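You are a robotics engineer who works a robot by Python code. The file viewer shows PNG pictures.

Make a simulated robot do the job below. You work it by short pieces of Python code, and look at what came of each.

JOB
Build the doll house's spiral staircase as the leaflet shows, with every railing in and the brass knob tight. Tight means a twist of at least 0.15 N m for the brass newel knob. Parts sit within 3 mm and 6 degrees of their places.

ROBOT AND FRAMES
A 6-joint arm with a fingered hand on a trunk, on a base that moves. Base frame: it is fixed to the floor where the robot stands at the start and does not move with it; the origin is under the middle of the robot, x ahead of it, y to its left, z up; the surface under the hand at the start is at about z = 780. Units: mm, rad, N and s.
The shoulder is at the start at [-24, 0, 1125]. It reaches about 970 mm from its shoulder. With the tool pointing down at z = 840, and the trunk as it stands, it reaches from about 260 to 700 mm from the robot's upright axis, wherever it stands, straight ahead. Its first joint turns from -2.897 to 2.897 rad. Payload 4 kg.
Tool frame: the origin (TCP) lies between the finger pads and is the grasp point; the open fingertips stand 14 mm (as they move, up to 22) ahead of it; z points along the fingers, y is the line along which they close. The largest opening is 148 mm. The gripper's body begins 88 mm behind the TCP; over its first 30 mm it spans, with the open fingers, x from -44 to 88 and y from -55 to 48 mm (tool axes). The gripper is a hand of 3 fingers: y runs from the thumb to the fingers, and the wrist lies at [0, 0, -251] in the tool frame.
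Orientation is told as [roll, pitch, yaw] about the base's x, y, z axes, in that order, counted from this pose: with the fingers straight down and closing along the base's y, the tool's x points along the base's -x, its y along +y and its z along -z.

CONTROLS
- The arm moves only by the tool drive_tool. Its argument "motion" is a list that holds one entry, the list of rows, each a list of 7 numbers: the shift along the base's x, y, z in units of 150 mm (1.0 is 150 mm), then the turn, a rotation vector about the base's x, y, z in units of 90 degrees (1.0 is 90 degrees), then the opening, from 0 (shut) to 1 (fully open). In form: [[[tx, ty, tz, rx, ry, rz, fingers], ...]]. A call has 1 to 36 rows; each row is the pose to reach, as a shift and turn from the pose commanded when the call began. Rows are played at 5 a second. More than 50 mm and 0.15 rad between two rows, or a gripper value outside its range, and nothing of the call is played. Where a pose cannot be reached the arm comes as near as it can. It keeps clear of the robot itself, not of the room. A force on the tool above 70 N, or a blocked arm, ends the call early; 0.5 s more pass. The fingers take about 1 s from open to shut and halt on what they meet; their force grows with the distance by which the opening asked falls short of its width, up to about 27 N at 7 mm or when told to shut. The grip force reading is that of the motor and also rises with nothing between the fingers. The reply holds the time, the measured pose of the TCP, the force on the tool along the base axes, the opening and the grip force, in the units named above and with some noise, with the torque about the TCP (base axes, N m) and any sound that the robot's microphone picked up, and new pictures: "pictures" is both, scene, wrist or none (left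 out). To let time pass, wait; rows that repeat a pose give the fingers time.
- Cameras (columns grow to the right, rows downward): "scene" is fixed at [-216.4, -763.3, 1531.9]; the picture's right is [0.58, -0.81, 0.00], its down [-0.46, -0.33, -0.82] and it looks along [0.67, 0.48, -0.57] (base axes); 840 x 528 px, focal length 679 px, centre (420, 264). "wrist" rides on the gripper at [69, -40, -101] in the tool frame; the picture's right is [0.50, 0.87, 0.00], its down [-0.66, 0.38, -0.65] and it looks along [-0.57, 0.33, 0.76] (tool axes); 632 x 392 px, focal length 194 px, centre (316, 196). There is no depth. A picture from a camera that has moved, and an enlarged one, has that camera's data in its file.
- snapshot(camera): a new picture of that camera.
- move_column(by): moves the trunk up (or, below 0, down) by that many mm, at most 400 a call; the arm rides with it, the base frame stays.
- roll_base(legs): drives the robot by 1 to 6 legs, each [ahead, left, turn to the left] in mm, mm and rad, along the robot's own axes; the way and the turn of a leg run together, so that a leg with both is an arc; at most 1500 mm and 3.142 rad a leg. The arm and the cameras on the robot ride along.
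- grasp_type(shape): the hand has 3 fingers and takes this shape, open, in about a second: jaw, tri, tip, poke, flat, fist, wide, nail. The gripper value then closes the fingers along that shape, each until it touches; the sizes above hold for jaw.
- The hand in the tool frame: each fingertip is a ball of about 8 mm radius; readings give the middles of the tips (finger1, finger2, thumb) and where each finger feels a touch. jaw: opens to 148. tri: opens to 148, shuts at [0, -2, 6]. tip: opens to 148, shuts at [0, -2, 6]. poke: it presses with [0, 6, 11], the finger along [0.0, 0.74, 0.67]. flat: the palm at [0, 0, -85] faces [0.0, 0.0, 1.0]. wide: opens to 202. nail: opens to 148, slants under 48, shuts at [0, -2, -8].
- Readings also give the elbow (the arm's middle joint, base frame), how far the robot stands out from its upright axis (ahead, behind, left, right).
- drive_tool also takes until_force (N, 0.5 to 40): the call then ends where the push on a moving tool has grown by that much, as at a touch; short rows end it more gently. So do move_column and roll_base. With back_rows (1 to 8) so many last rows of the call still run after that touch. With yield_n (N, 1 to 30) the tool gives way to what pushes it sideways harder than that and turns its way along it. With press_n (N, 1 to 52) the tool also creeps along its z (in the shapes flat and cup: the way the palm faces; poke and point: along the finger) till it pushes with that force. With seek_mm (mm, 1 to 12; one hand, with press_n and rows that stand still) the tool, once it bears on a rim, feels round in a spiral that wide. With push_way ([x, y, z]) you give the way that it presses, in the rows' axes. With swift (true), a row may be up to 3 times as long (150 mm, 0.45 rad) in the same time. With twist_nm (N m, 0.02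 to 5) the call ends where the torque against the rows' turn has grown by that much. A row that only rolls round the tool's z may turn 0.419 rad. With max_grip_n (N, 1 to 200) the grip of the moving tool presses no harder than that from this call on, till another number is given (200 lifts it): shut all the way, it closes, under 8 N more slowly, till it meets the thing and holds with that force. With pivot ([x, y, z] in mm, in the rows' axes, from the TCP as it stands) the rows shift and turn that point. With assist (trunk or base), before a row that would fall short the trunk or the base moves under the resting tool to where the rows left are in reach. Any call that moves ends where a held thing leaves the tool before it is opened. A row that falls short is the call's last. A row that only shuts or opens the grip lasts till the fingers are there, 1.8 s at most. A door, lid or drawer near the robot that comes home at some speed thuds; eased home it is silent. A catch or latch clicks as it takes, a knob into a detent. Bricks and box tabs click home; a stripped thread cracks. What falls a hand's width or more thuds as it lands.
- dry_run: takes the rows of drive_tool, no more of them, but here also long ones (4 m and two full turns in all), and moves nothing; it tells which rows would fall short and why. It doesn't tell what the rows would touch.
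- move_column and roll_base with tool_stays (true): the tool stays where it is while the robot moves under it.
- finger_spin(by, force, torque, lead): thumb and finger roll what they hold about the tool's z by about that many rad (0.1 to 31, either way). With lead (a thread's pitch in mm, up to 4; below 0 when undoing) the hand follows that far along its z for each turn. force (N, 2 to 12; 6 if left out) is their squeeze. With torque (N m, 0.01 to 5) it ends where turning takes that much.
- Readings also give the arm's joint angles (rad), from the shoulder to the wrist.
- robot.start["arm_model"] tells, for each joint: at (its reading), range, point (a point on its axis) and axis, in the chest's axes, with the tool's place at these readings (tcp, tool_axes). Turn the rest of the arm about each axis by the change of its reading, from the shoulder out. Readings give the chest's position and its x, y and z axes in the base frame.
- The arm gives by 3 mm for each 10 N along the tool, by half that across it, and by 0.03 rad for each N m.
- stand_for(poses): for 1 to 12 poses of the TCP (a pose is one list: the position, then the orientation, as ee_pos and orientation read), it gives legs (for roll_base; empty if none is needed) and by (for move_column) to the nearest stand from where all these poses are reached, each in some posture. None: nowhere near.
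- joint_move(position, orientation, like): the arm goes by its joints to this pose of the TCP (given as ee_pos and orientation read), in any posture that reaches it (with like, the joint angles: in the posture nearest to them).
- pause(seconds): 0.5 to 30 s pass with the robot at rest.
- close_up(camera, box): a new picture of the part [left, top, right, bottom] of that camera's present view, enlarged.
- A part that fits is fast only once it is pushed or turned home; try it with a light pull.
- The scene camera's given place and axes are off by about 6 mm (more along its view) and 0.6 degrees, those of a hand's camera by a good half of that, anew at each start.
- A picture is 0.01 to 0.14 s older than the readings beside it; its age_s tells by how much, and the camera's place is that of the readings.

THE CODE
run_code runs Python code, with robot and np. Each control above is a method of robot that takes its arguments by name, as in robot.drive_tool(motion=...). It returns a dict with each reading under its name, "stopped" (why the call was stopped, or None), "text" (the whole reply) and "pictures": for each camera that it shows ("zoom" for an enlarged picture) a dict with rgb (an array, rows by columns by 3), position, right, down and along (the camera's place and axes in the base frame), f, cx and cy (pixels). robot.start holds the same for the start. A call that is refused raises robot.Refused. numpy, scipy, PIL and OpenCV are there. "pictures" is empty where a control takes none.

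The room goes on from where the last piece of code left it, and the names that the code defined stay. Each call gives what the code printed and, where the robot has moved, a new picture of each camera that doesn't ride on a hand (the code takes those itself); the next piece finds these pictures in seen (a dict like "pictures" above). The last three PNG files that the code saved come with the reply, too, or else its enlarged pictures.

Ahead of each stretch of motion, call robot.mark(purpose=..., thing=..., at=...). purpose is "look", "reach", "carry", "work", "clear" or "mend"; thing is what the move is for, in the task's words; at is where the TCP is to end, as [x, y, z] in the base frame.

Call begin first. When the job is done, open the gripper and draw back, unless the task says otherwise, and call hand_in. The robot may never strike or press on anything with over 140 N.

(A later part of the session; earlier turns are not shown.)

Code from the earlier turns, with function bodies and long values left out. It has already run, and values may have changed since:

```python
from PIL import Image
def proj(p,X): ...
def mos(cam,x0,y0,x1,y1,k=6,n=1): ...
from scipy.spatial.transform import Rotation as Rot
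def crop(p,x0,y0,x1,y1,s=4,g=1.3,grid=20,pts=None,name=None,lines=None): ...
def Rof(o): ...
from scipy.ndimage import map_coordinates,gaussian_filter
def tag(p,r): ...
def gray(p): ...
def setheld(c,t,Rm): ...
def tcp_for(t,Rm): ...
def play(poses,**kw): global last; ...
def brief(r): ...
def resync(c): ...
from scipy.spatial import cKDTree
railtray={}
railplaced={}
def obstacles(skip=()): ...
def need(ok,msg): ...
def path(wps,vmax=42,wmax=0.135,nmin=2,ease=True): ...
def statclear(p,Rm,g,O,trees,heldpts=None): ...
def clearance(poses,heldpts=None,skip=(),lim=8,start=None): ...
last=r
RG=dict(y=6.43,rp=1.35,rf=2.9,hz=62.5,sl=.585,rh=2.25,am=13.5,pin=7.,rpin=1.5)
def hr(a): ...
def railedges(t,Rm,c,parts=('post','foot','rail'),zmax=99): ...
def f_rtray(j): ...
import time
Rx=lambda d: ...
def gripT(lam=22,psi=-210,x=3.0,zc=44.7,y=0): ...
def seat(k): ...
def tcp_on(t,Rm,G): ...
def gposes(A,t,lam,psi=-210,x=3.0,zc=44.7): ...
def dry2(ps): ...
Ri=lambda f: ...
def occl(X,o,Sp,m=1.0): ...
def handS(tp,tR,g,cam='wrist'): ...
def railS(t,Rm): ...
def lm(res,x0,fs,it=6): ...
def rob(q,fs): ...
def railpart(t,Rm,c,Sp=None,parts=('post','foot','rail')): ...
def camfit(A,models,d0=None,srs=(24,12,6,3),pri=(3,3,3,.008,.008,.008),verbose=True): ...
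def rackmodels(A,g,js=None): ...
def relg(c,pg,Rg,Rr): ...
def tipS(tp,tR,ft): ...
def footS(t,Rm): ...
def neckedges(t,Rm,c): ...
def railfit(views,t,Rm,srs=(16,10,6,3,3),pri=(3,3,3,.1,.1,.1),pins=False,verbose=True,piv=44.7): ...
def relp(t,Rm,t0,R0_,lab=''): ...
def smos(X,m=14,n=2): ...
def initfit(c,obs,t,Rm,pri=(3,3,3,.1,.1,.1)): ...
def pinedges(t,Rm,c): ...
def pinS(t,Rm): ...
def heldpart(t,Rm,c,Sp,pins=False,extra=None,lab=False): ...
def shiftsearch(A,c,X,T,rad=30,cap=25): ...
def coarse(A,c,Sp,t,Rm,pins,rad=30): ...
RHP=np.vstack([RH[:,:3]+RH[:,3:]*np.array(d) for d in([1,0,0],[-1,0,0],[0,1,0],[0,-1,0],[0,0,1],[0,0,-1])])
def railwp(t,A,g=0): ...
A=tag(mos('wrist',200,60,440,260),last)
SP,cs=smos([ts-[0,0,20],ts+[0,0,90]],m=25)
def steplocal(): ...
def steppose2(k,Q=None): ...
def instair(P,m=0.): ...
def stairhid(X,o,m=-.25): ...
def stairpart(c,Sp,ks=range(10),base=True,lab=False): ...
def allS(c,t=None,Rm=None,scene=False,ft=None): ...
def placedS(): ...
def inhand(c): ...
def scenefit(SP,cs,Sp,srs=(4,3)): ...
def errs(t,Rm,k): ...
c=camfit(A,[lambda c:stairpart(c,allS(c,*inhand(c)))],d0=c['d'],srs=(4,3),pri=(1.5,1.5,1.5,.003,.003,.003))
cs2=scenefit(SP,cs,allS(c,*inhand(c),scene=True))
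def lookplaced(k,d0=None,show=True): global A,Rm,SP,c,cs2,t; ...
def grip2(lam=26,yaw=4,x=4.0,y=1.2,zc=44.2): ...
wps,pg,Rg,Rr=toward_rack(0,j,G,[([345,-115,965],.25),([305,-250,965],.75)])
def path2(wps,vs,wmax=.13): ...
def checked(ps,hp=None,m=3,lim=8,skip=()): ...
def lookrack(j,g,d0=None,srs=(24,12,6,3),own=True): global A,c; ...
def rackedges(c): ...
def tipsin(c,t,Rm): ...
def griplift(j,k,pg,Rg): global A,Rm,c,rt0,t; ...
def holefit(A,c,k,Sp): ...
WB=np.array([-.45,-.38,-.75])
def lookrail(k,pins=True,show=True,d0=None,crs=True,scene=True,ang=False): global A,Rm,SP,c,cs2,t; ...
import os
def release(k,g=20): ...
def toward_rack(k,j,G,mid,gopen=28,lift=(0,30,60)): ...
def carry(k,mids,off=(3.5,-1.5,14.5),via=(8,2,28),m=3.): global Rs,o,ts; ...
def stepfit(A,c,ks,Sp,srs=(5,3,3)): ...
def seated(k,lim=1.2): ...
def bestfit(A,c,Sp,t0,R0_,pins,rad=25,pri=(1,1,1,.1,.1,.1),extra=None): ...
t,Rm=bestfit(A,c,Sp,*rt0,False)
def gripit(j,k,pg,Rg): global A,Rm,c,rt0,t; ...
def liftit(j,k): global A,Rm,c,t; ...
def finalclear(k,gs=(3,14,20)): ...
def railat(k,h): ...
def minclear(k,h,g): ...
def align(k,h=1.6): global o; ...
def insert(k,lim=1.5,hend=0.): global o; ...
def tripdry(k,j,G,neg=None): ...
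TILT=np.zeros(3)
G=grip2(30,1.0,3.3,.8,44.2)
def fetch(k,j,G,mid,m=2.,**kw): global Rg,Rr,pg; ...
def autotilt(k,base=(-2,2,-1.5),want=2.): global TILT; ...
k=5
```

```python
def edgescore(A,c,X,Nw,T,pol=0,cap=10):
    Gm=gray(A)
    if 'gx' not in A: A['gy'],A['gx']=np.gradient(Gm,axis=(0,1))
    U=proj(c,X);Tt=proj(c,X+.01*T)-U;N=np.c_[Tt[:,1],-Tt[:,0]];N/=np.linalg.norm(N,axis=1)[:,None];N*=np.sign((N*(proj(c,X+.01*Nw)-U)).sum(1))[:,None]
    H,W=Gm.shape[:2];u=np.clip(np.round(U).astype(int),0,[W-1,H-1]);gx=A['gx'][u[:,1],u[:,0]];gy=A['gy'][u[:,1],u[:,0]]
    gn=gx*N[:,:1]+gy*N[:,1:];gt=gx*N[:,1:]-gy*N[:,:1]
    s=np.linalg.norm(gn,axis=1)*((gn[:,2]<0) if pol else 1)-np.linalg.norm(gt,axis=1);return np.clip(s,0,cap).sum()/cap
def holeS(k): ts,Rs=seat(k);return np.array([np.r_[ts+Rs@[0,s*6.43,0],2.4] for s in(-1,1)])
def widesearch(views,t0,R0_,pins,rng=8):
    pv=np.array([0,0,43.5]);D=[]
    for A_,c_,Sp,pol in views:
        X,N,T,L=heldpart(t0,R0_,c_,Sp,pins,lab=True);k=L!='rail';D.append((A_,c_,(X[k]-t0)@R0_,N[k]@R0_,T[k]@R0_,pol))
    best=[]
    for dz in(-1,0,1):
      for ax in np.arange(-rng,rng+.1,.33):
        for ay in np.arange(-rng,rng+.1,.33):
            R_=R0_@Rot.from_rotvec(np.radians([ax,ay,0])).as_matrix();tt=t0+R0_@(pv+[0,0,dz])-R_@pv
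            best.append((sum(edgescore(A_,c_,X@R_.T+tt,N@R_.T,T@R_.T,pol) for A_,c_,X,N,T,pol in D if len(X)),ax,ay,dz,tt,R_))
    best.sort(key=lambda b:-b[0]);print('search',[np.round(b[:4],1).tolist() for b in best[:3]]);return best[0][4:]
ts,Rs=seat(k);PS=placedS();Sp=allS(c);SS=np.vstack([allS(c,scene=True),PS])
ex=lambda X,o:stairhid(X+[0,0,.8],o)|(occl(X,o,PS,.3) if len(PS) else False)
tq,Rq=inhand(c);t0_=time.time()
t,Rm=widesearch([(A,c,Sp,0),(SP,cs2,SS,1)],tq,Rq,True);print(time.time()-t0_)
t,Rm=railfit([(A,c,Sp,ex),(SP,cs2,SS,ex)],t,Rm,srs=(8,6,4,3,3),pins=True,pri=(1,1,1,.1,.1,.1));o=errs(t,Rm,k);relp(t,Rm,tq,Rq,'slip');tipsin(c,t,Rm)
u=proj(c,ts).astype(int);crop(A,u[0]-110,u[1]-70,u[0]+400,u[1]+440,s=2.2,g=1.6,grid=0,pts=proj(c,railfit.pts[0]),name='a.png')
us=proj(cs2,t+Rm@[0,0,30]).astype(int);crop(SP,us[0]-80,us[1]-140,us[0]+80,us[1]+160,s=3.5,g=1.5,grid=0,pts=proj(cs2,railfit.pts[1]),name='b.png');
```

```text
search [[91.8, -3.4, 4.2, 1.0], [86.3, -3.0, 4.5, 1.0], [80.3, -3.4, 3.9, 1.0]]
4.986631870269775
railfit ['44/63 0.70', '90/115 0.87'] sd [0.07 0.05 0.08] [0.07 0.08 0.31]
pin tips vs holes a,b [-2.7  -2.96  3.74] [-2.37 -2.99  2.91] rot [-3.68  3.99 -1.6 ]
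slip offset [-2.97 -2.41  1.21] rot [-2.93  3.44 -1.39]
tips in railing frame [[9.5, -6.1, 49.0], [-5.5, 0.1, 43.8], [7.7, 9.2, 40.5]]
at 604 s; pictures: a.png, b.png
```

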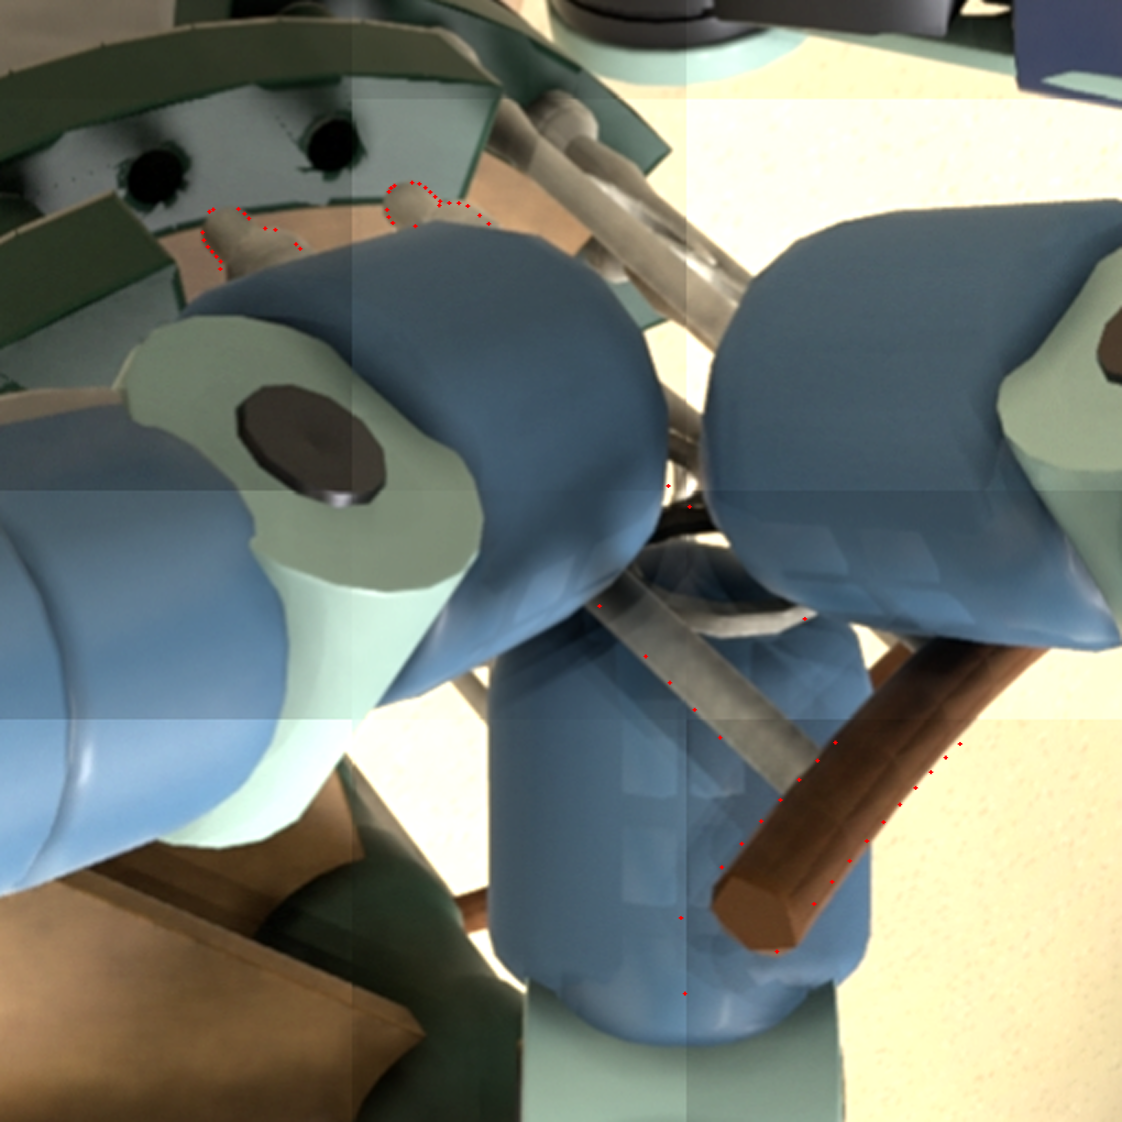

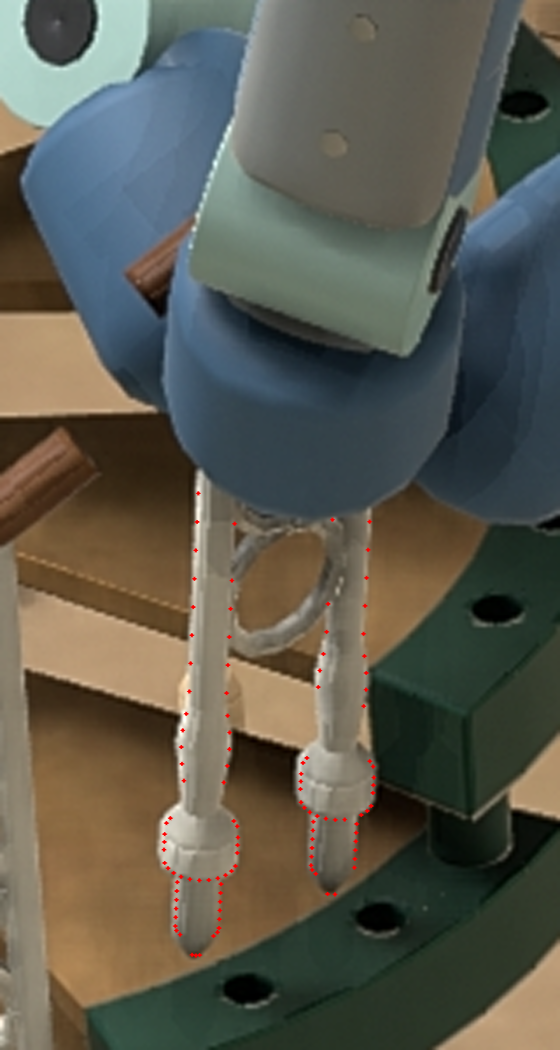

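```python
def railend(A,c,Sp,t,Rm,rad=40):
    """2D shift of the handrail's upper end, by its brown colour"""
    im=gray(A);b=(im[...,0]-im[...,2])/(im.sum(2)+30);X,N,T,L=heldpart(t,Rm,c,Sp,False,lab=True);k=L=='rail'
    Ui=np.round(proj(c,X[k]-.45*N[k])).astype(int);Uo=np.round(proj(c,X[k]+.45*N[k])).astype(int);s=np.arange(-rad,rad+1);H,W=b.shape;sc=0
    w=np.where((X[k]-t)@Rm[:,1]>12.2,3,1)
    for ui,uo,w_ in zip(Ui,Uo,w): sc=sc+w_*np.clip(b[np.clip(ui[1]+s,0,H-1)[:,None],np.clip(ui[0]+s,0,W-1)[None]]-b[np.clip(uo[1]+s,0,H-1)[:,None],np.clip(uo[0]+s,0,W-1)[None]],-.1,.2)
    i=np.unravel_index(gaussian_filter(sc,1).argmax(),sc.shape);return np.array([s[i[1]],s[i[0]]],float)
def withrail(A,c,Sp,t,Rm,cs=None):
    d=railend(A,c,Sp,t,Rm);print('handrail shift',d);obs=[(c,hr(12),proj(c,t+Rm@hr(12))+d)]
    for P in([0,6.43,-4],[0,-6.43,-4]):
        obs.append((c,P,proj(c,t+Rm@P)))
        if cs is not None: obs.append((cs,P,proj(cs,t+Rm@P)))
    return initfit(c,obs,t,Rm,pri=(1,1,1,.1,.1,.05))
t,Rm=withrail(A,c,Sp,t,Rm,cs2)
t,Rm=railfit([(A,c,Sp,ex),(SP,cs2,SS,ex)],t,Rm,srs=(6,4,3,3),pins=True,pri=(1,1,1,.1,.1,.1));o=errs(t,Rm,k);relp(t,Rm,tq,Rq,'slip');tipsin(c,t,Rm)
u=proj(c,ts).astype(int);crop(A,u[0]-110,u[1]-70,u[0]+400,u[1]+440,s=2.2,g=1.6,grid=0,pts=proj(c,railfit.pts[0]),name='a.png')
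us=proj(cs2,t+Rm@[0,0,30]).astype(int);crop(SP,us[0]-80,us[1]-140,us[0]+80,us[1]+160,s=3.5,g=1.5,grid=0,pts=proj(cs2,railfit.pts[1]),name='b.png');
autotilt(k);finalclear(k)
```

```text
handrail shift [ 22. -25.]
railfit ['68/75 0.56', '96/124 0.84'] sd [0.05 0.04 0.06] [0.05 0.06 0.26]
pin tips vs holes a,b [-2.95 -2.88  3.53] [-2.5  -2.9   3.06] rot [-1.98  5.9  -2.11]
slip offset [-2.89 -2.58  1.17] rot [-1.23  5.36 -1.87]
tips in railing frame [[7.8, -4.4, 49.5], [-7.0, 1.6, 43.6], [6.2, 10.6, 40.4]]
TILT [-2.   2.  -1.5] clear 3.1
3 {('step10', 'finger'): 2.1, ('rail5', 'tip'): 3.4, ('sleeve', 'finger'): 1.1}
14 {('pole', 'finger'): 4.6, ('step10', 'finger'): -0.3, ('rail5', 'tip'): 3.2, ('sleeve', 'finger'): -0.4}
20 {('pole', 'finger'): 3.5, ('step10', 'finger'): -2.0, ('rail5', 'tip'): 3.9, ('sleeve', 'finger'): -1.5}
hand in railing frame: tips centre [ 2.38  1.52 43.2 ] axis [-0.15   0.48   0.864]
at 604 s; pictures: a.png, b.png
```

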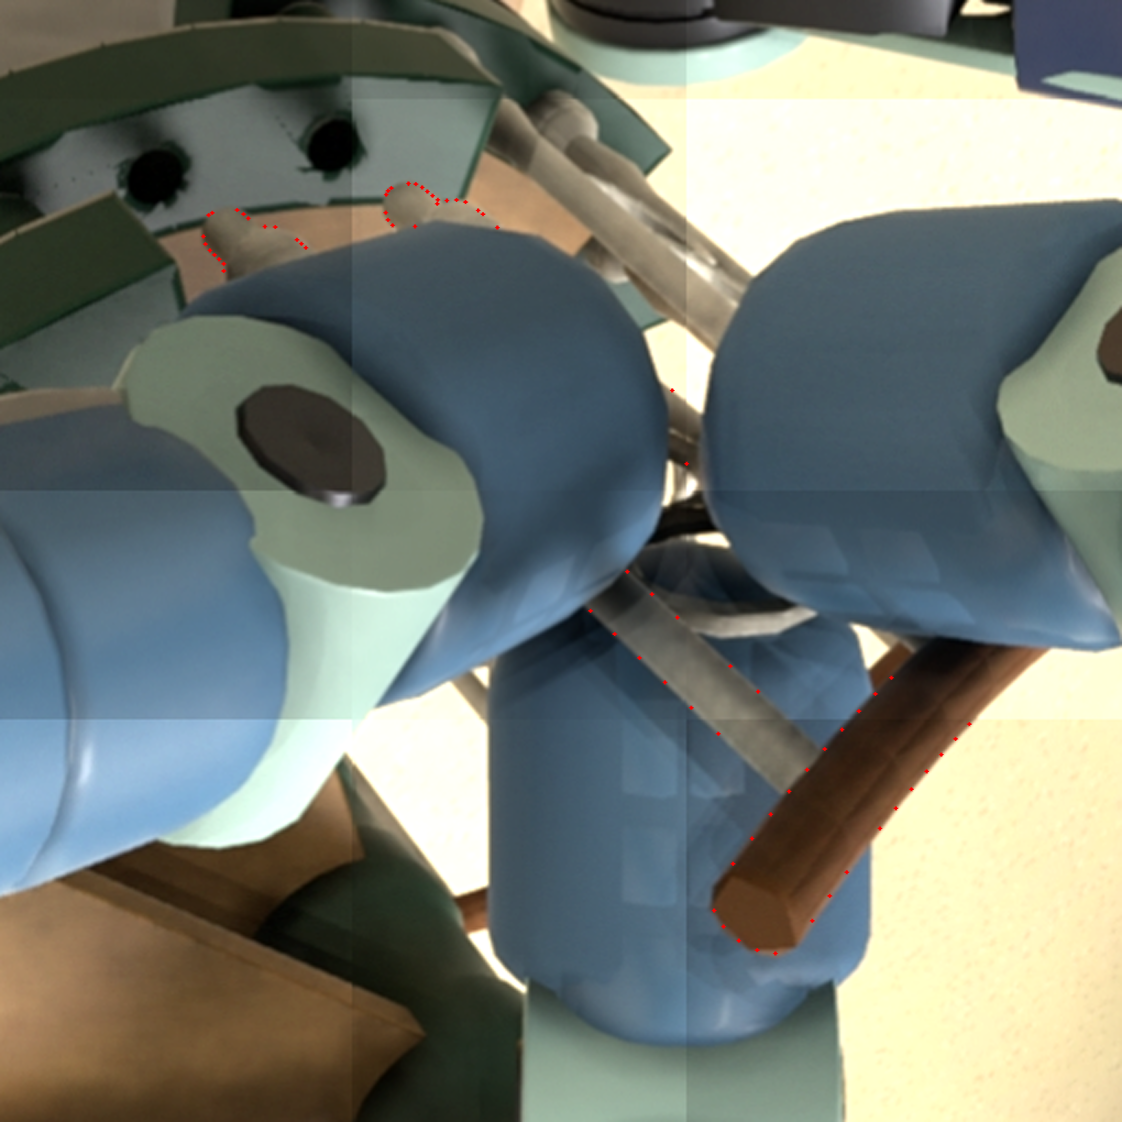

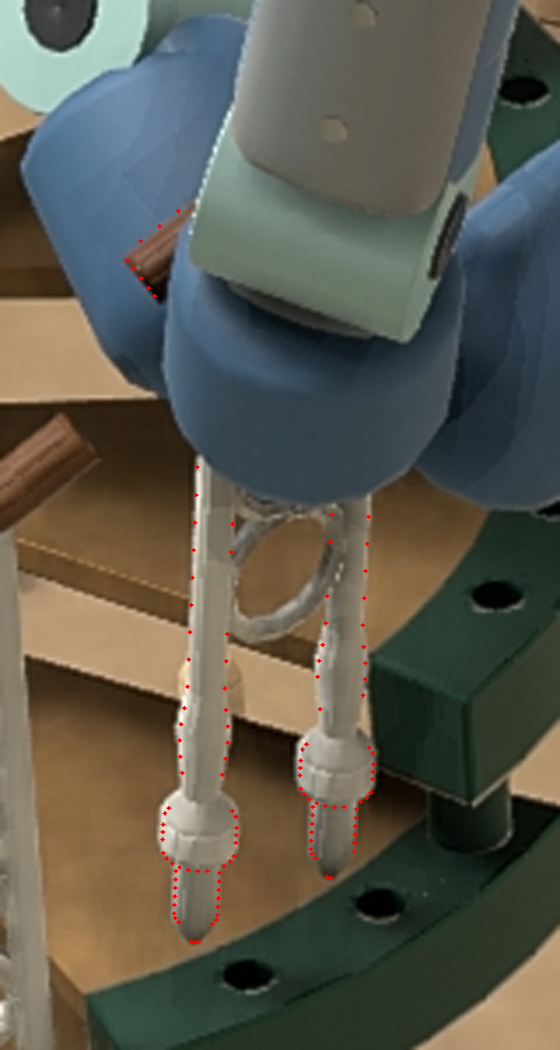

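```python
def lookrail(k,pins=True,show=True,d0=None,ang=False,rng=None):
    global A,c,SP,cs2,t,Rm
    A=tag(mos('wrist',215,85,400,245),last);PS=placedS()
    c=camfit(A,[lambda c:stairpart(c,np.vstack([allS(c,*inhand(c)),PS]))],d0=d0,srs=(16,8,4,3),pri=(1.5,1.5,1.5,.003,.003,.003))
    if ang: c=stepfit(A,c,[i for i in range(k,k+2) if i<10],np.vstack([allS(c,*inhand(c)),PS]))
    ts,Rs=seat(k);tq,Rq=inhand(c);Sp=allS(c)
    SP,cs=smos([ts-[0,0,20],ts+[0,0,90]],m=25);SS=np.vstack([allS(c,scene=True),PS]);cs2=scenefit(SP,cs,np.vstack([allS(c,tq,Rq,scene=True),PS]))
    ex=lambda X,o:stairhid(X+[0,0,.8],o)|(occl(X,o,PS,.3) if len(PS) else False)|((X[:,2]<ts[2]-.8)&(np.hypot(*(X[:,:2]-ts[:2]).T)<10))
    ns=len(heldpart(tq,Rq,cs2,SS,pins,ex)[0]);two=ns>25
    t,Rm=widesearch([(A,c,Sp,1)]+([(SP,cs2,SS,1)] if two else []),tq,Rq,pins,rng=rng or (7 if ang else 3.3))
    t,Rm=withrail(A,c,Sp,t,Rm,cs2 if two else None)
    t1,R1=railfit([(A,c,Sp,ex)],t,Rm,srs=(6,4,3,3),pins=pins,pri=(.7,.7,.7,.1,.1,.1));print('wrist only:',end=' ');errs(t1,R1,k);pw=railfit.pts[0];psn=np.zeros((0,3))
    if pins: holefit(A,c,k,allS(c,t1,R1))
    if two: t,Rm=railfit([(A,c,Sp,ex),(SP,cs2,SS,ex)],t,Rm,srs=(6,4,3,3),pins=pins,pri=(1,1,1,.1,.1,.1));pw,psn=railfit.pts;print('both:',end=' ')
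    else: t,Rm=t1+Rs@WB,R1
    o=errs(t,Rm,k);relp(t,Rm,tq,Rq,'slip')
    H=[ts+Rs@[0,s*6.43,0] for s in(-1,1)];u=proj(c,ts).astype(int);us=proj(cs2,t+Rm@[0,0,30]).astype(int);Lw=[proj(c,[h,h+[0,0,6]]) for h in H]
    i1=np.vstack([crop(A,u[0]-110,u[1]-60,u[0]+130,u[1]+90,s=3.5,g=1.6,grid=0,pts=proj(c,pw),lines=Lw),crop(A,400,400,960,640,s=1.5,g=1.4,grid=0,pts=proj(c,pw)) if 0 else crop(A,450,600,870,860,s=2,g=1.4,grid=0,pts=proj(c,pw))])
    i2=crop(SP,max(0,us[0]-70),max(0,us[1]-140),us[0]+70,us[1]+160,s=3.4,g=1.5,grid=0,pts=proj(cs2,psn) if len(psn) else None,lines=[proj(cs2,[h,h+[0,0,6]]) for h in H])
    hh=max(i1.shape[0],i2.shape[0]);Image.fromarray(np.hstack([np.pad(i,((0,hh-i.shape[0]),(0,0),(0,0))) for i in(i1,i2)])).save('a.png')
    return o
TILT=np.array([-1.8,2.5,-1.5]);print([minclear(k,h,g) for h,g in((10,6),(1.5,6),(1.5,18))])
align(k)
```

```text
[(('sleeve', 'finger'), 6.4), (('rail5', 'tip'), 5.6), (('sleeve', 'finger'), 4.0)]
3 {('step6', 'held'): (4.4, 2), ('step7', 'held'): (4.3, 2)}
t=605.4 ee_pos=[423.3, -193.8, 974.8] force=[0.1, 0.0, -1.2] torque=[0.03, 0.04, -0.02] grip_width=9.9 gripper_force=3.0
camfit 153/200 rms 0.66 d [ 0.93  0.03 -0.98] [-0.18  0.32  0.04] sd [0.08 0.09 0.1 ]
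scene shift [0.12 1.1 ] 264 322
search [[96.3, -2.6, -0.7, 0.0], [94.8, -3.0, -1.0, 1.0], [94.7, -3.3, -1.3, 1.0]]
handrail shift [ 7. -1.]
railfit ['64/77 0.65'] sd [0.27 0.22 0.39] [0.09 0.15 0.34]
wrist only: pin tips vs holes a,b [ 0.43 -1.78  2.16] [ 0.64 -1.81  1.3 ] rot [-3.83  1.9  -0.99]
holes vs model [-0.45 -0.05  0.18] 48
railfit ['63/76 0.64', '99/125 0.82'] sd [0.05 0.04 0.07] [0.05 0.06 0.26]
both: pin tips vs holes a,b [ 0.22 -1.99  1.71] [ 0.46 -2.02  0.86] rot [-3.75  1.73 -1.13]
slip offset [ 0.49 -1.82 -0.33] rot [-1.71 -0.78  0.38]
at 605 s; pictures: scene, a.png
```

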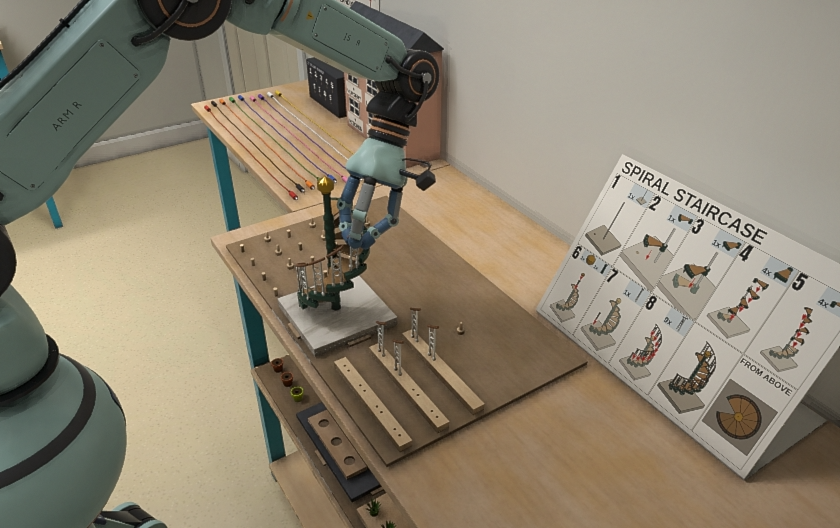

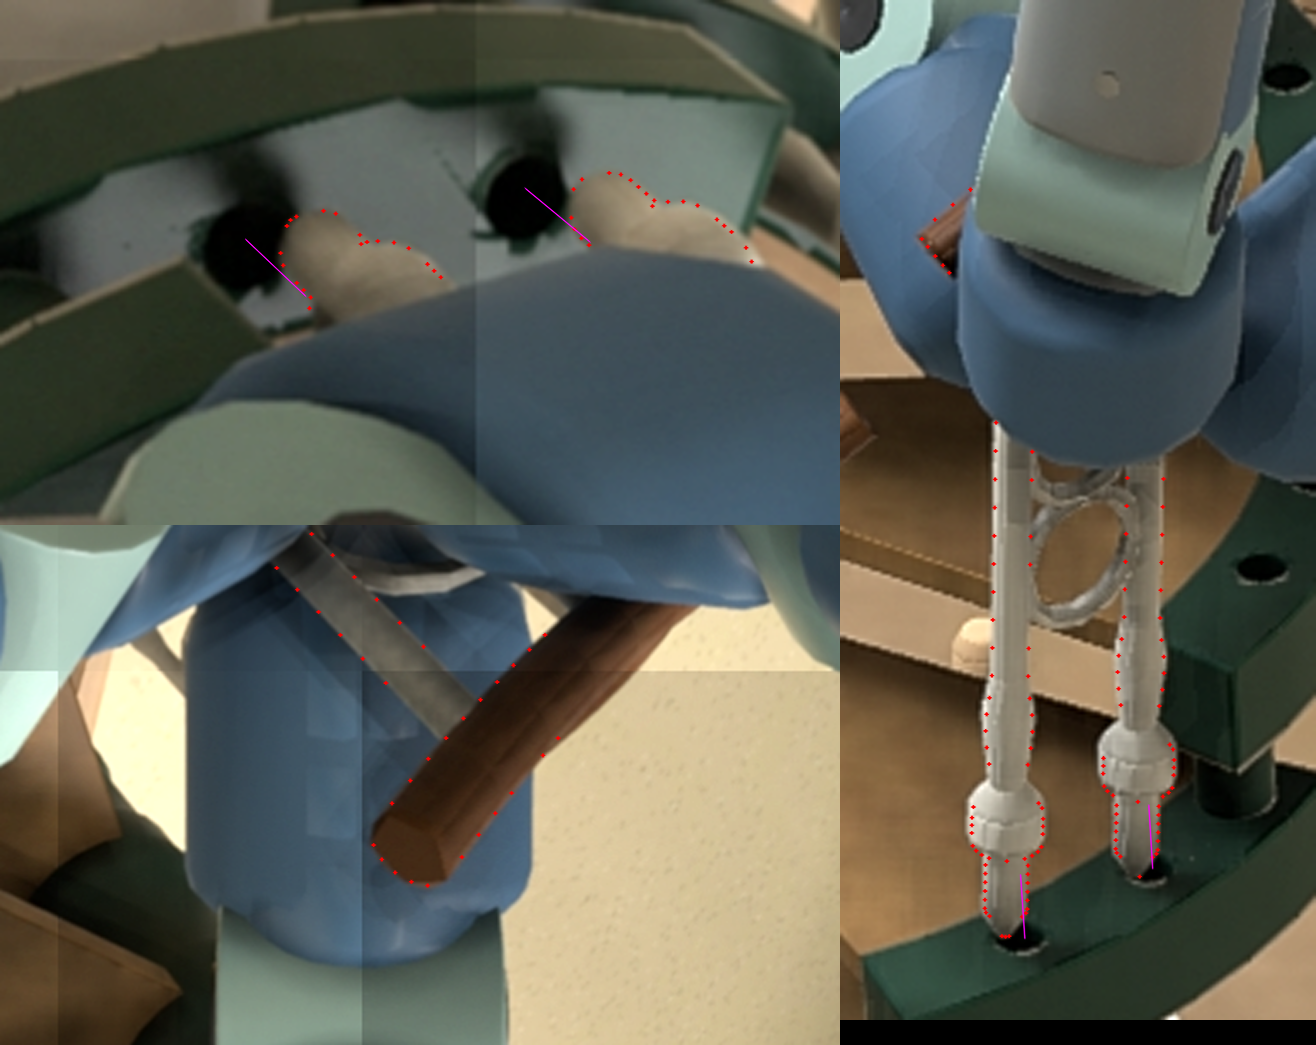

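```python
print(last['fingertips'],last.get('touch'));resync(c);setheld(c,t,Rm);tipsin(c,t,Rm)
TILT=np.array([-2.2,2.2,-1.3]);print([minclear(k,h,g) for h,g in((10,6),(1.5,6),(1.5,18))])
tgt=tcp_for(*railat(k,RG['pin']+1.5))
ps=path([(tgt[0],tgt[1],0)],vmax=1.5,nmin=3);cl=clearance(ps,RHP,lim=5);print(len(ps),cl);need(all(v[0]>.8 for v in cl.values()),'clearance')
r=play(ps+[ps[-1]]);print(brief(r),r['fingertips'],r.get('touch'));o=lookrail(k,d0=c['d'])
```

```text
[[8.8, 4.8, 4.2], [-7.9, 4.3, 3.4], [0.9, -10.0, 4.4]] [[3.9, 9.1, 3.8], [-3.1, 2.8, 4.1], [-3.8, -5.1, 5.6]]
tips in railing frame [[7.9, -4.1, 49.6], [-6.8, 2.4, 44.9], [7.5, 10.7, 41.7]]
[(('sleeve', 'finger'), 6.7), (('rail5', 'tip'), 5.9), (('sleeve', 'finger'), 4.4)]
3 {('step6', 'held'): (4.3, 2), ('step7', 'held'): (4.2, 2)}
t=606.3 ee_pos=[423.1, -195.2, 974.0] force=[-0.6, 0.6, 0.5] torque=[0.02, -0.03, 0.02] grip_width=9.9 gripper_force=3.1 [[8.8, 4.8, 4.2], [-7.9, 4.3, 3.4], [0.9, -10.0, 4.4]] [[3.7, 9.6, 3.8], [-3.7, 3.1, 4.9], [-4.3, -5.2, 5.7]]
camfit 158/196 rms 0.68 d [1.01 0.74 0.19] [-0.35  0.28  0.1 ] sd [0.08 0.09 0.1 ]
scene shift [0.04 1.05] 274 330
search [[119.1, 0.0, 0.0, 0.0], [111.6, 0.3, 0.3, 0.0], [111.1, -0.3, -0.7, 1.0]]
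handrail shift [4. 2.]
railfit ['64/84 0.66'] sd [0.28 0.23 0.38] [0.09 0.15 0.32]
wrist only: pin tips vs holes a,b [ 0.4  -0.58  1.7 ] [ 0.72 -0.6   1.2 ] rot [-2.19  2.15 -1.47]
holes vs model [-0.49 -0.04  0.18] 38
railfit ['66/84 0.69', '106/127 0.83'] sd [0.06 0.04 0.07] [0.06 0.06 0.25]
both: pin tips vs holes a,b [ 0.45 -0.51  1.73] [ 0.8  -0.52  1.24] rot [-2.15  2.11 -1.61]
slip offset [ 0.08  0.19 -0.02] rot [ 0.34 -0.16 -0.51]
at 606 s; pictures: scene, a.png
```

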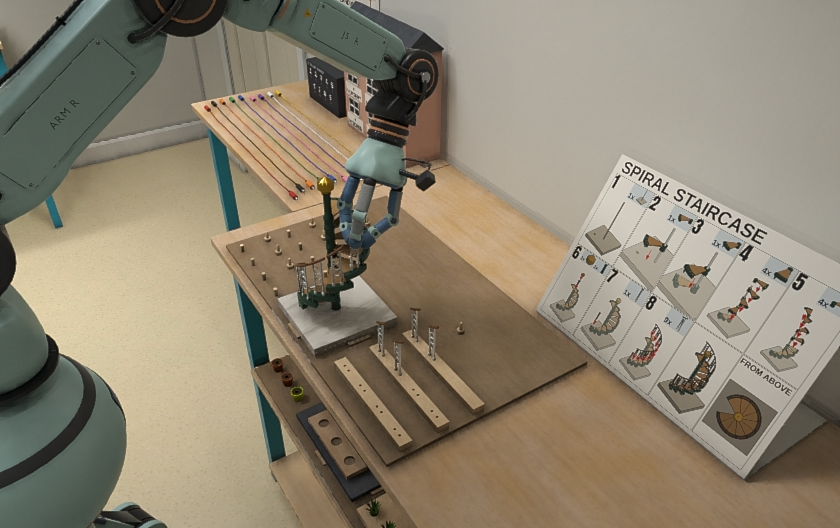

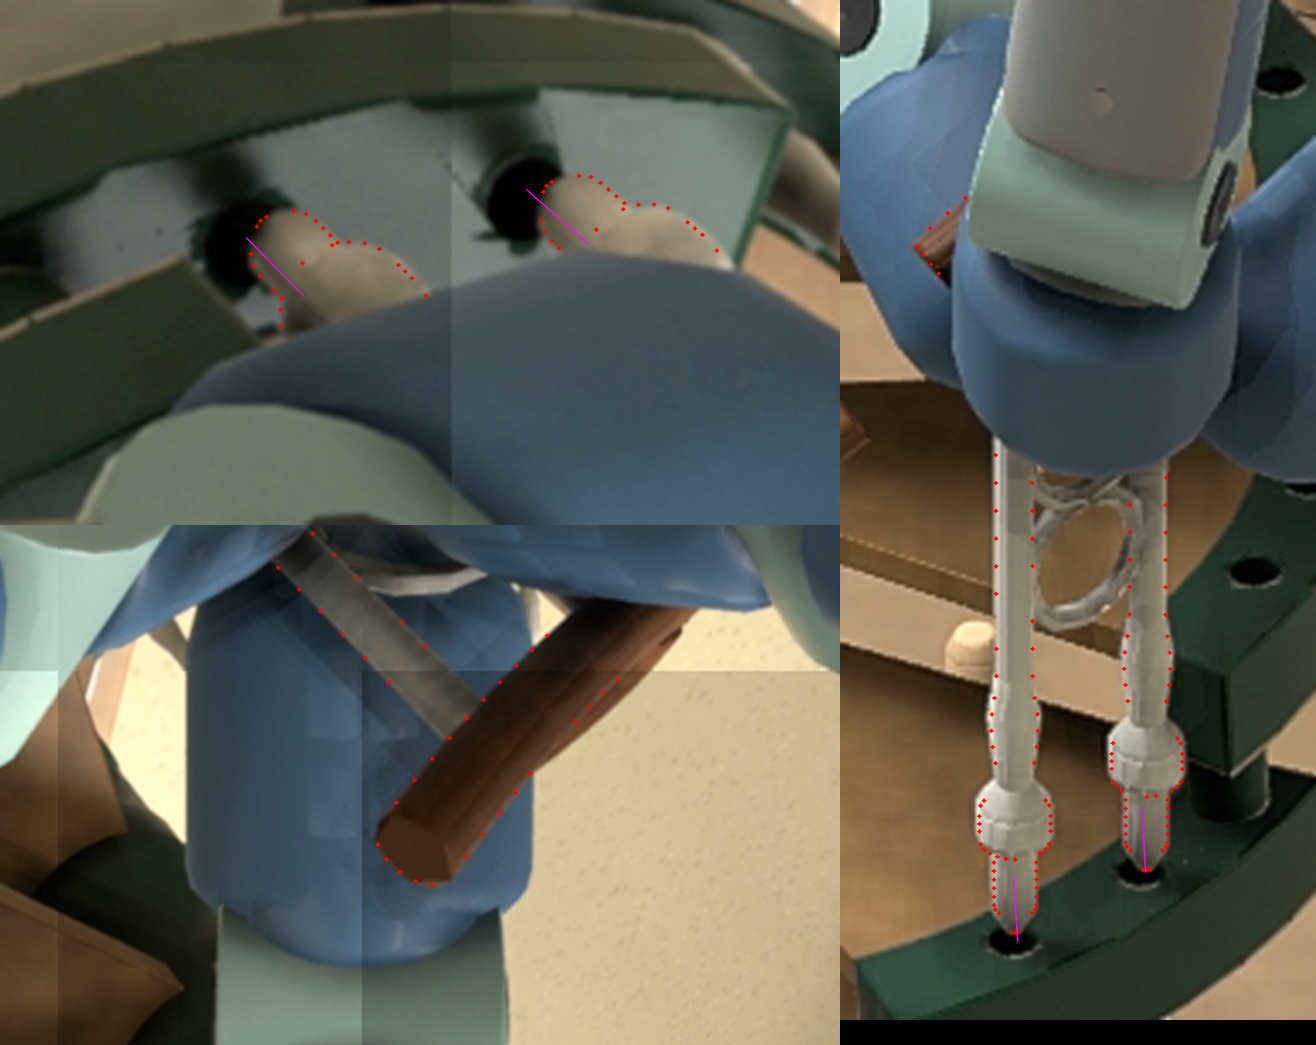

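```python
HOFF=np.array([-.35,0,0])
def railat(k,h):
    ts,Rs=seat(k);Rt=Rs@Rot.from_rotvec(np.radians(TILT)).as_matrix();return ts+Rs@HOFF-[0,0,2]+Rt[:,2]*(h+2),Rt
insert(k,hend=.6)
```

```text
{}
t=608.5 ee_pos=[424.2, -195.5, 964.9] force=[1.1, -0.7, 0.0] torque=[-0.02, -0.02, 0.0] grip_width=9.1 gripper_force=3.1 [[8.8, 4.8, 4.2], [-7.9, 4.3, 3.4], [0.9, -10.0, 4.4]] [[2.7, 9.3, 4.3], [-3.4, 2.2, 5.0], [-3.9, -5.3, 6.3]]
camfit 123/171 rms 0.63 d [0.99 2.29 0.26] [-0.26  0.01 -0.16] sd [0.1  0.09 0.11]
scene shift [0.68 1.03] 243 269
search [[95.2, -1.0, -0.3, 0.0], [92.4, -1.3, -0.7, 0.0], [91.4, -0.7, -0.3, 0.0]]
handrail shift [0. 2.]
railfit ['57/64 0.55'] sd [0.28 0.21 0.36] [0.09 0.18 0.37]
wrist only: pin tips vs holes a,b [-0.68  0.12 -6.99] [-0.37  0.11 -7.57] rot [-2.58  2.02 -1.39]
railfit ['59/63 0.58', '74/93 0.81'] sd [0.06 0.04 0.07] [0.06 0.07 0.29]
both: pin tips vs holes a,b [-0.75  0.11 -7.1 ] [-0.4   0.09 -7.68] rot [-2.53  1.96 -1.6 ]
slip offset [ 0.53 -0.75  0.2 ] rot [-1.01 -0.53  0.26]
vs seat offset [-0.28  0.47  1.  ] rot [-2.53  1.96 -1.6 ]
at 609 s; pictures: scene, a.png
```

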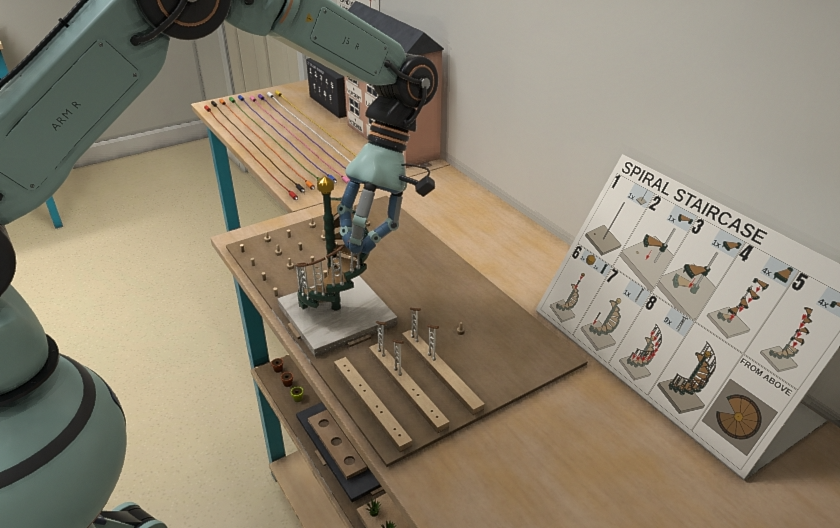

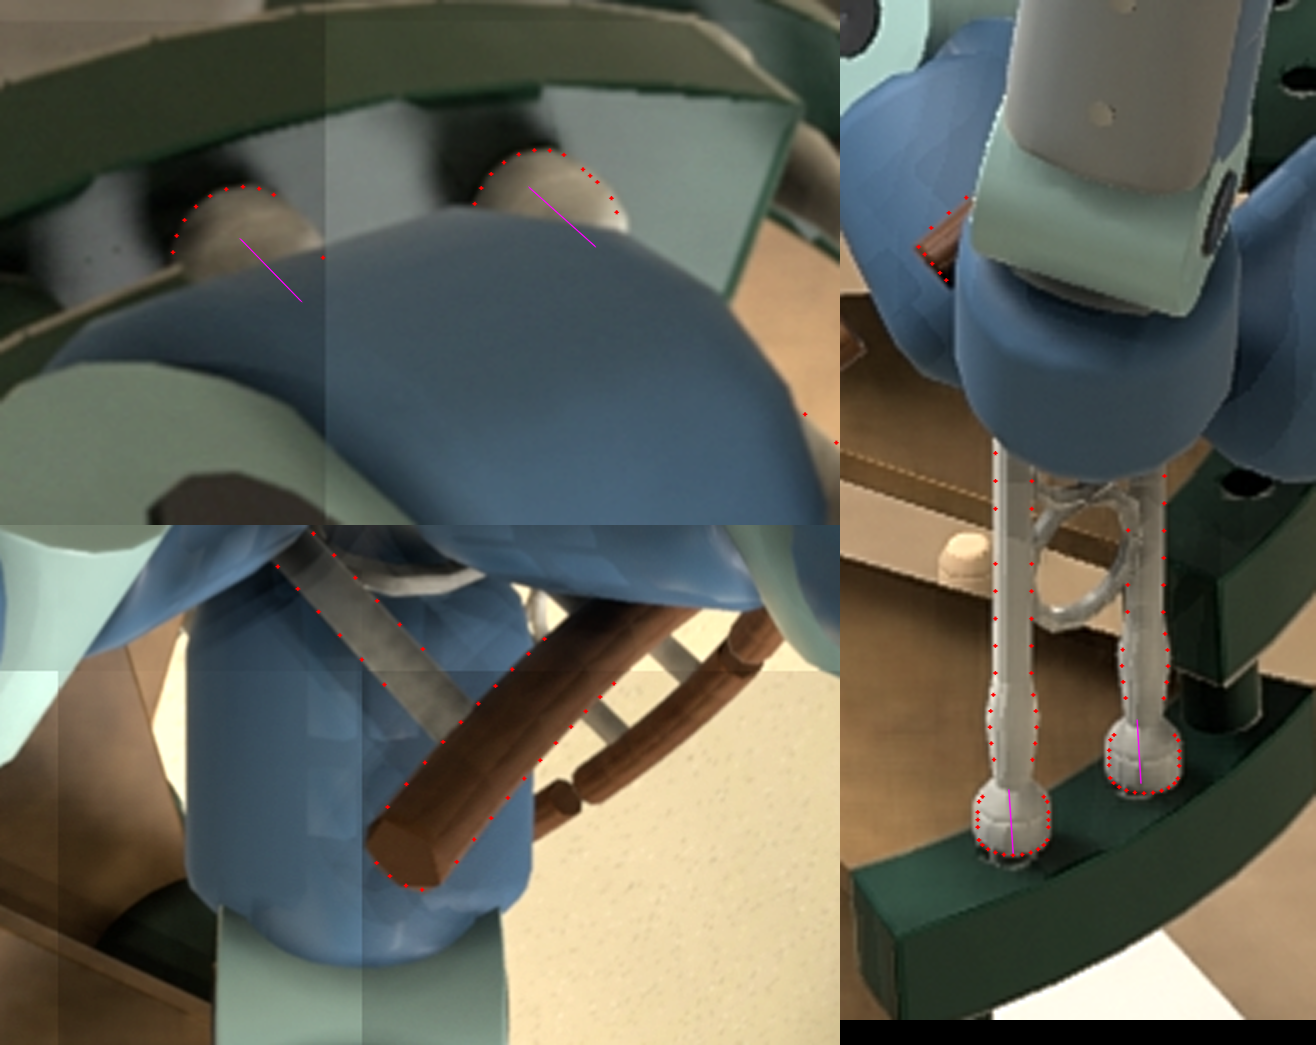

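```python
release(5);seated(5);resync(c)
O=obstacles();tr={n:cKDTree(v[0]) for n,v in O.items()}
def evalgrip(k,j,G):
    for lab,(t_,R_),gs,sk in(('seat',seat(k),(4,18),None),('rack',railtray[j],(4,28),f'rtray{j}')):
        p,RR=tcp_on(t_,R_,G);o_={}
        for g in gs:
            for key,d in statclear(p,RR,g/148,O,tr).items():
                if d<7 and key[0]!=sk: o_.setdefault(key,[]).append(round(d,1))
        print('   ',lab,o_)
for lam,yaw,y in((-26,0,-1),(-26,0,1),(-30,0,1),(-30,-5,-1),(-22,0,1)):
    G_=grip2(lam,yaw,3.3,y,44.2);print(lam,yaw,y,tripdry(6,5,G_));evalgrip(6,5,G_)
for lam,yaw in((22,10),(22,14),(18,10),(26,12)):
    G_=grip2(lam,yaw,3.3,1,44.2);print(lam,yaw,tripdry(6,5,G_));evalgrip(6,5,G_)
```

```text
{('step10', 'finger'): 4.0, ('rail5', 'tip'): 6.2, ('sleeve', 'finger'): 4.2}
t=610.4 ee_pos=[424.2, -195.5, 964.9] force=[-0.8, -0.8, 0.3] mean force=[-0.19, -0.19, -0.08] torque=[0.0, -0.01, -0.01] grip_width=19.7 gripper_force=0.1 [[15.4, 8.6, 5.1], [-15.4, 9.2, 5.8], [-0.3, -18.1, 5.9]] None
camfit 177/234 rms 0.70 d [ 0.34  2.16 -0.08] [ 0.03 -0.02 -0.52] sd [0.05 0.1  0.1 ]
scene shift [0.71 0.74] 239 288
coarse [3. 3.] [ 0. -1.]
railfit ['78/98 0.66', '80/99 0.79'] sd [0.06 0.05 0.06] [0.07 0.08 0.24]
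vs seat offset [-0.15 -0.03  0.1 ] rot [-0.15  0.28 -2.06]
tips in railing frame [[13.9, -7.8, 52.3], [-14.1, 1.4, 43.3], [11.0, 18.7, 36.5]]
-26 0 -1 every row is in reach
    seat {('rail6', 'tip'): [3.0, 6.0], ('sleeve', 'finger'): [5.1], ('knob', 'finger'): [5.9]}
    rack {('rtray4', 'finger'): [6.2], ('knob', 'wrist'): [3.0, 3.0]}
-26 0 1 every row is in reach
    seat {('rail6', 'tip'): [3.1, 6.7], ('sleeve', 'finger'): [5.6, 3.4], ('knob', 'finger'): [6.3, 4.4]}
    rack {('rtray4', 'finger'): [6.8], ('knob', 'wrist'): [4.7, 4.7]}
-30 0 1 every row is in reach
    seat {('rail6', 'tip'): [3.6, 6.8], ('sleeve', 'finger'): [5.8]}
    rack {('pole', 'wrist'): [-0.8, -0.8], ('rtray4', 'finger'): [6.6], ('rail6', 'wrist'): [3.6, 3.6], ('sleeve', 'wrist'): [6.0, 6.0], ('knob', 'wrist'): [-11.8, -11.8]}
-30 -5 -1 every row is in reach
    seat {('rail6', 'tip'): [2.3, 4.7], ('sleeve', 'finger'): [5.4, 3.2], ('knob', 'finger'): [5.4]}
    rack {('pole', 'wrist'): [1.0, 1.0], ('rtray4', 'finger'): [2.6, 5.5], ('rtray4', 'tip'): [5.9, 5.5], ('rail6', 'wrist'): [1.3, 1.3], ('knob', 'wrist'): [-10.7, -10.7]}
-22 0 1 every row is in reach
    seat {('rail6', 'tip'): [2.6, 6.4], ('sleeve', 'finger'): [3.0, 0.5], ('knob', 'finger'): [3.3, 1.3], ('pole', 'finger'): [5.5]}
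    rack {('rtray4', 'finger'): [6.9]}
22 10 every row is in reach
    seat {('pole', 'finger'): [1.9, -1.4], ('rail6', 'tip'): [3.8, 5.4], ('sleeve', 'finger'): [-3.1, -6.4], ('knob', 'finger'): [-2.7, -5.1]}
    rack {}
22 14 every row is in reach
    seat {('pole', 'finger'): [-0.7, -4.5], ('rail6', 'tip'): [4.5, 6.5], ('sleeve', 'finger'): [-5.7, -9.5], ('knob', 'finger'): [-5.3, -7.9]}
    rack {}
18 10 every row is in reach
    seat {('pole', 'finger'): [0.3, -3.4], ('rail6', 'tip'): [3.8, 5.5], ('sleeve', 'finger'): [-4.7, -8.5], ('knob', 'finger'): [-5.2, -7.8]}
    rack {}
26 12 every row is in reach
    seat {('pole', 'finger'): [2.3, -0.9], ('rail6', 'tip'): [4.2, 6.0], ('sleeve', 'finger'): [-2.7, -5.8], ('knob', 'finger'): [-1.3, -3.4]}
    rack {('rtray9', 'finger'): [6.5]}
at 610 s; pictures: scene, a.png
```

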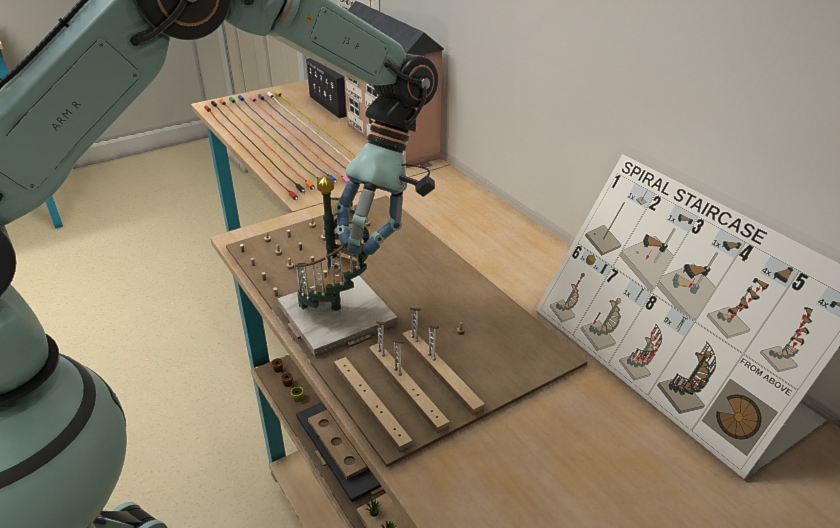

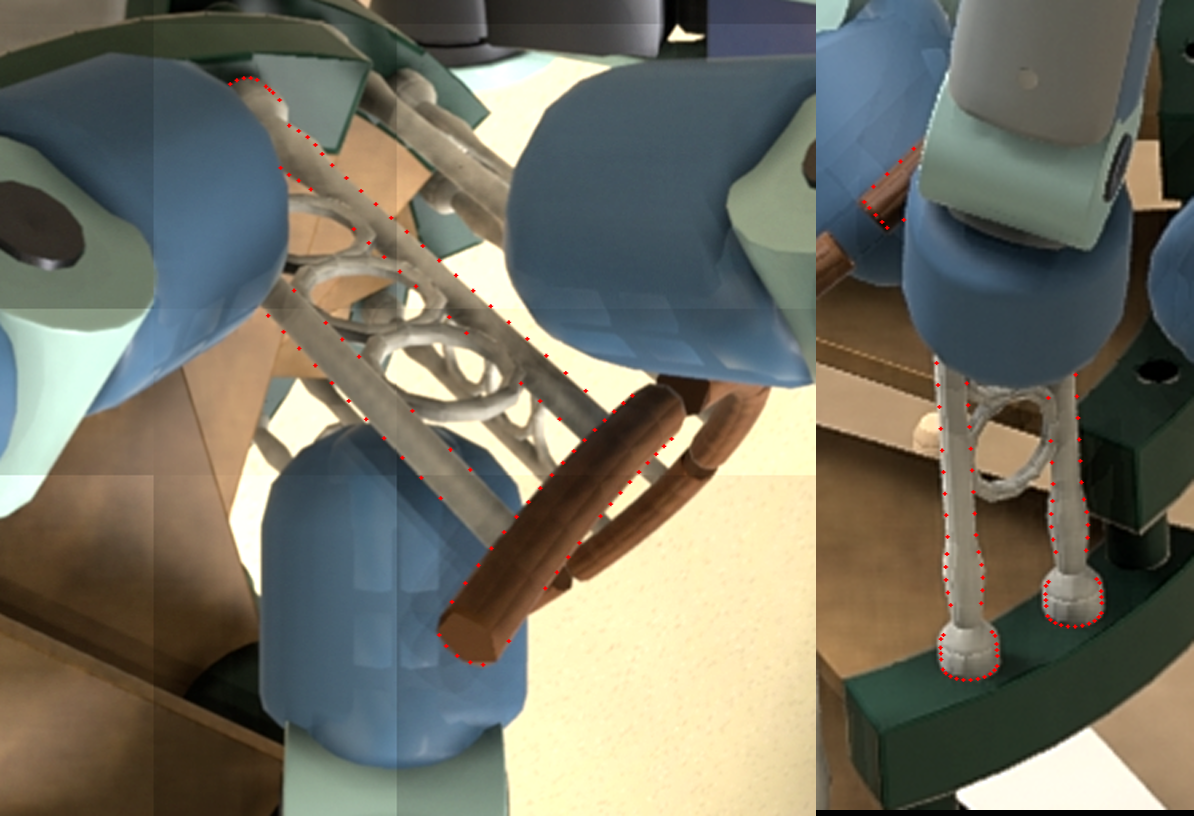

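```python
def elbow(p,R_):
    w=p-251*R_[:,2];s=np.array([-24,0,1125.]);d=w-s;L=np.linalg.norm(d);u=d/L;a=(377**2-348**2+L*L)/(2*L);h=np.sqrt(max(377**2-a*a,0))
    n=np.array([.13,0,.99]);n=n-u*(u@n);return w,s+a*u+h*n/np.linalg.norm(n)
print(elbow(np.array(last['ee_pos']),Rof(last['orientation']))[1].round(0),last['elbow'])
def armclear(ps):
    O=obstacles();P=np.vstack([v[0] for v in O.values()]);tr=cKDTree(P);m=[]
    for p,R_,g in ps:
        w,e=elbow(p,R_);m.append(tr.query(w+np.outer(np.linspace(0,1,15),e-w))[0].min()-13-58)
    return round(min(m),1),int(np.argmin(m))
for lam,yaw,y in((-30,-1,-.8),(-32,-1,-.8),(-28,-1,-.8)):
    G_=grip2(lam,yaw,3.3,y,44.2);print(lam,tripdry(6,9,G_));evalgrip(6,9,G_);print('   arm',armclear([tcp_on(*railtray[9],G_)+(0,)]),armclear([tcp_on(*seat(6),G_)+(0,)]))
for k_,j_ in((7,5),(8,4),(9,8)):
    for lam in(32,36):
        G_=grip2(lam,1,3.3,.8,44.2);railplaced.update({i:seat(i) for i in range(k_)});O=obstacles();tr={n:cKDTree(v[0]) for n,v in O.items()}
        print(k_+1,lam,tripdry(k_,j_,G_));evalgrip(k_,j_,G_)
for i in range(6,10): railplaced.pop(i,None)
print(list(railplaced))
```

```text
[ 263.  -89. 1353.] [261.1, -89.9, 1351.6]
-30 every row is in reach
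    seat {('rail6', 'tip'): [3.3, 6.0], ('sleeve', 'finger'): [6.4]}
    rack {('rtray8', 'finger'): [5.3]}
   arm (np.float64(16.4), 0) (np.float64(137.0), 0)
-32 every row is in reach
    seat {('rail6', 'tip'): [3.6, 6.1]}
    rack {('rtray8', 'finger'): [5.1]}
   arm (np.float64(10.0), 0) (np.float64(138.5), 0)
-28 every row is in reach
    seat {('rail6', 'tip'): [3.1, 5.9], ('sleeve', 'finger'): [5.4], ('knob', 'finger'): [6.6]}
    rack {('rtray8', 'finger'): [5.4]}
   arm (np.float64(23.1), 0) (np.float64(135.5), 0)
8 32 every row is in reach
    seat {('rail7', 'tip'): [2.8, 3.5], ('knob', 'finger'): [5.2, 3.3]}
    rack {}
8 36 every row is in reach
    seat {('rail7', 'tip'): [3.0, 3.8], ('knob', 'finger'): [6.3]}
    rack {}
9 32 every row is in reach
    seat {('rail8', 'tip'): [3.0, 3.7], ('knob', 'finger'): [5.3, 2.4]}
    rack {('rtray5', 'finger'): [4.8], ('rtray5', 'tip'): [5.7]}
9 36 every row is in reach
    seat {('rail8', 'tip'): [3.2, 4.0], ('knob', 'finger'): [4.2]}
    rack {('rtray5', 'finger'): [4.9], ('rtray5', 'tip'): [6.1]}
10 32 every row is in reach
    seat {('rail9', 'tip'): [2.8, 3.6], ('knob', 'finger'): [5.4]}
    rack {('rtray9', 'finger'): [4.9], ('rtray9', 'tip'): [5.7]}
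10 36 every row is in reach
    seat {('rail9', 'tip'): [3.1, 3.9], ('knob', 'finger'): [6.0]}
    rack {('rtray9', 'finger'): [4.9], ('rtray9', 'tip'): [6.2]}
[0, 1, 2, 3, 4, 5]
at 610 s; pictures: scene
```

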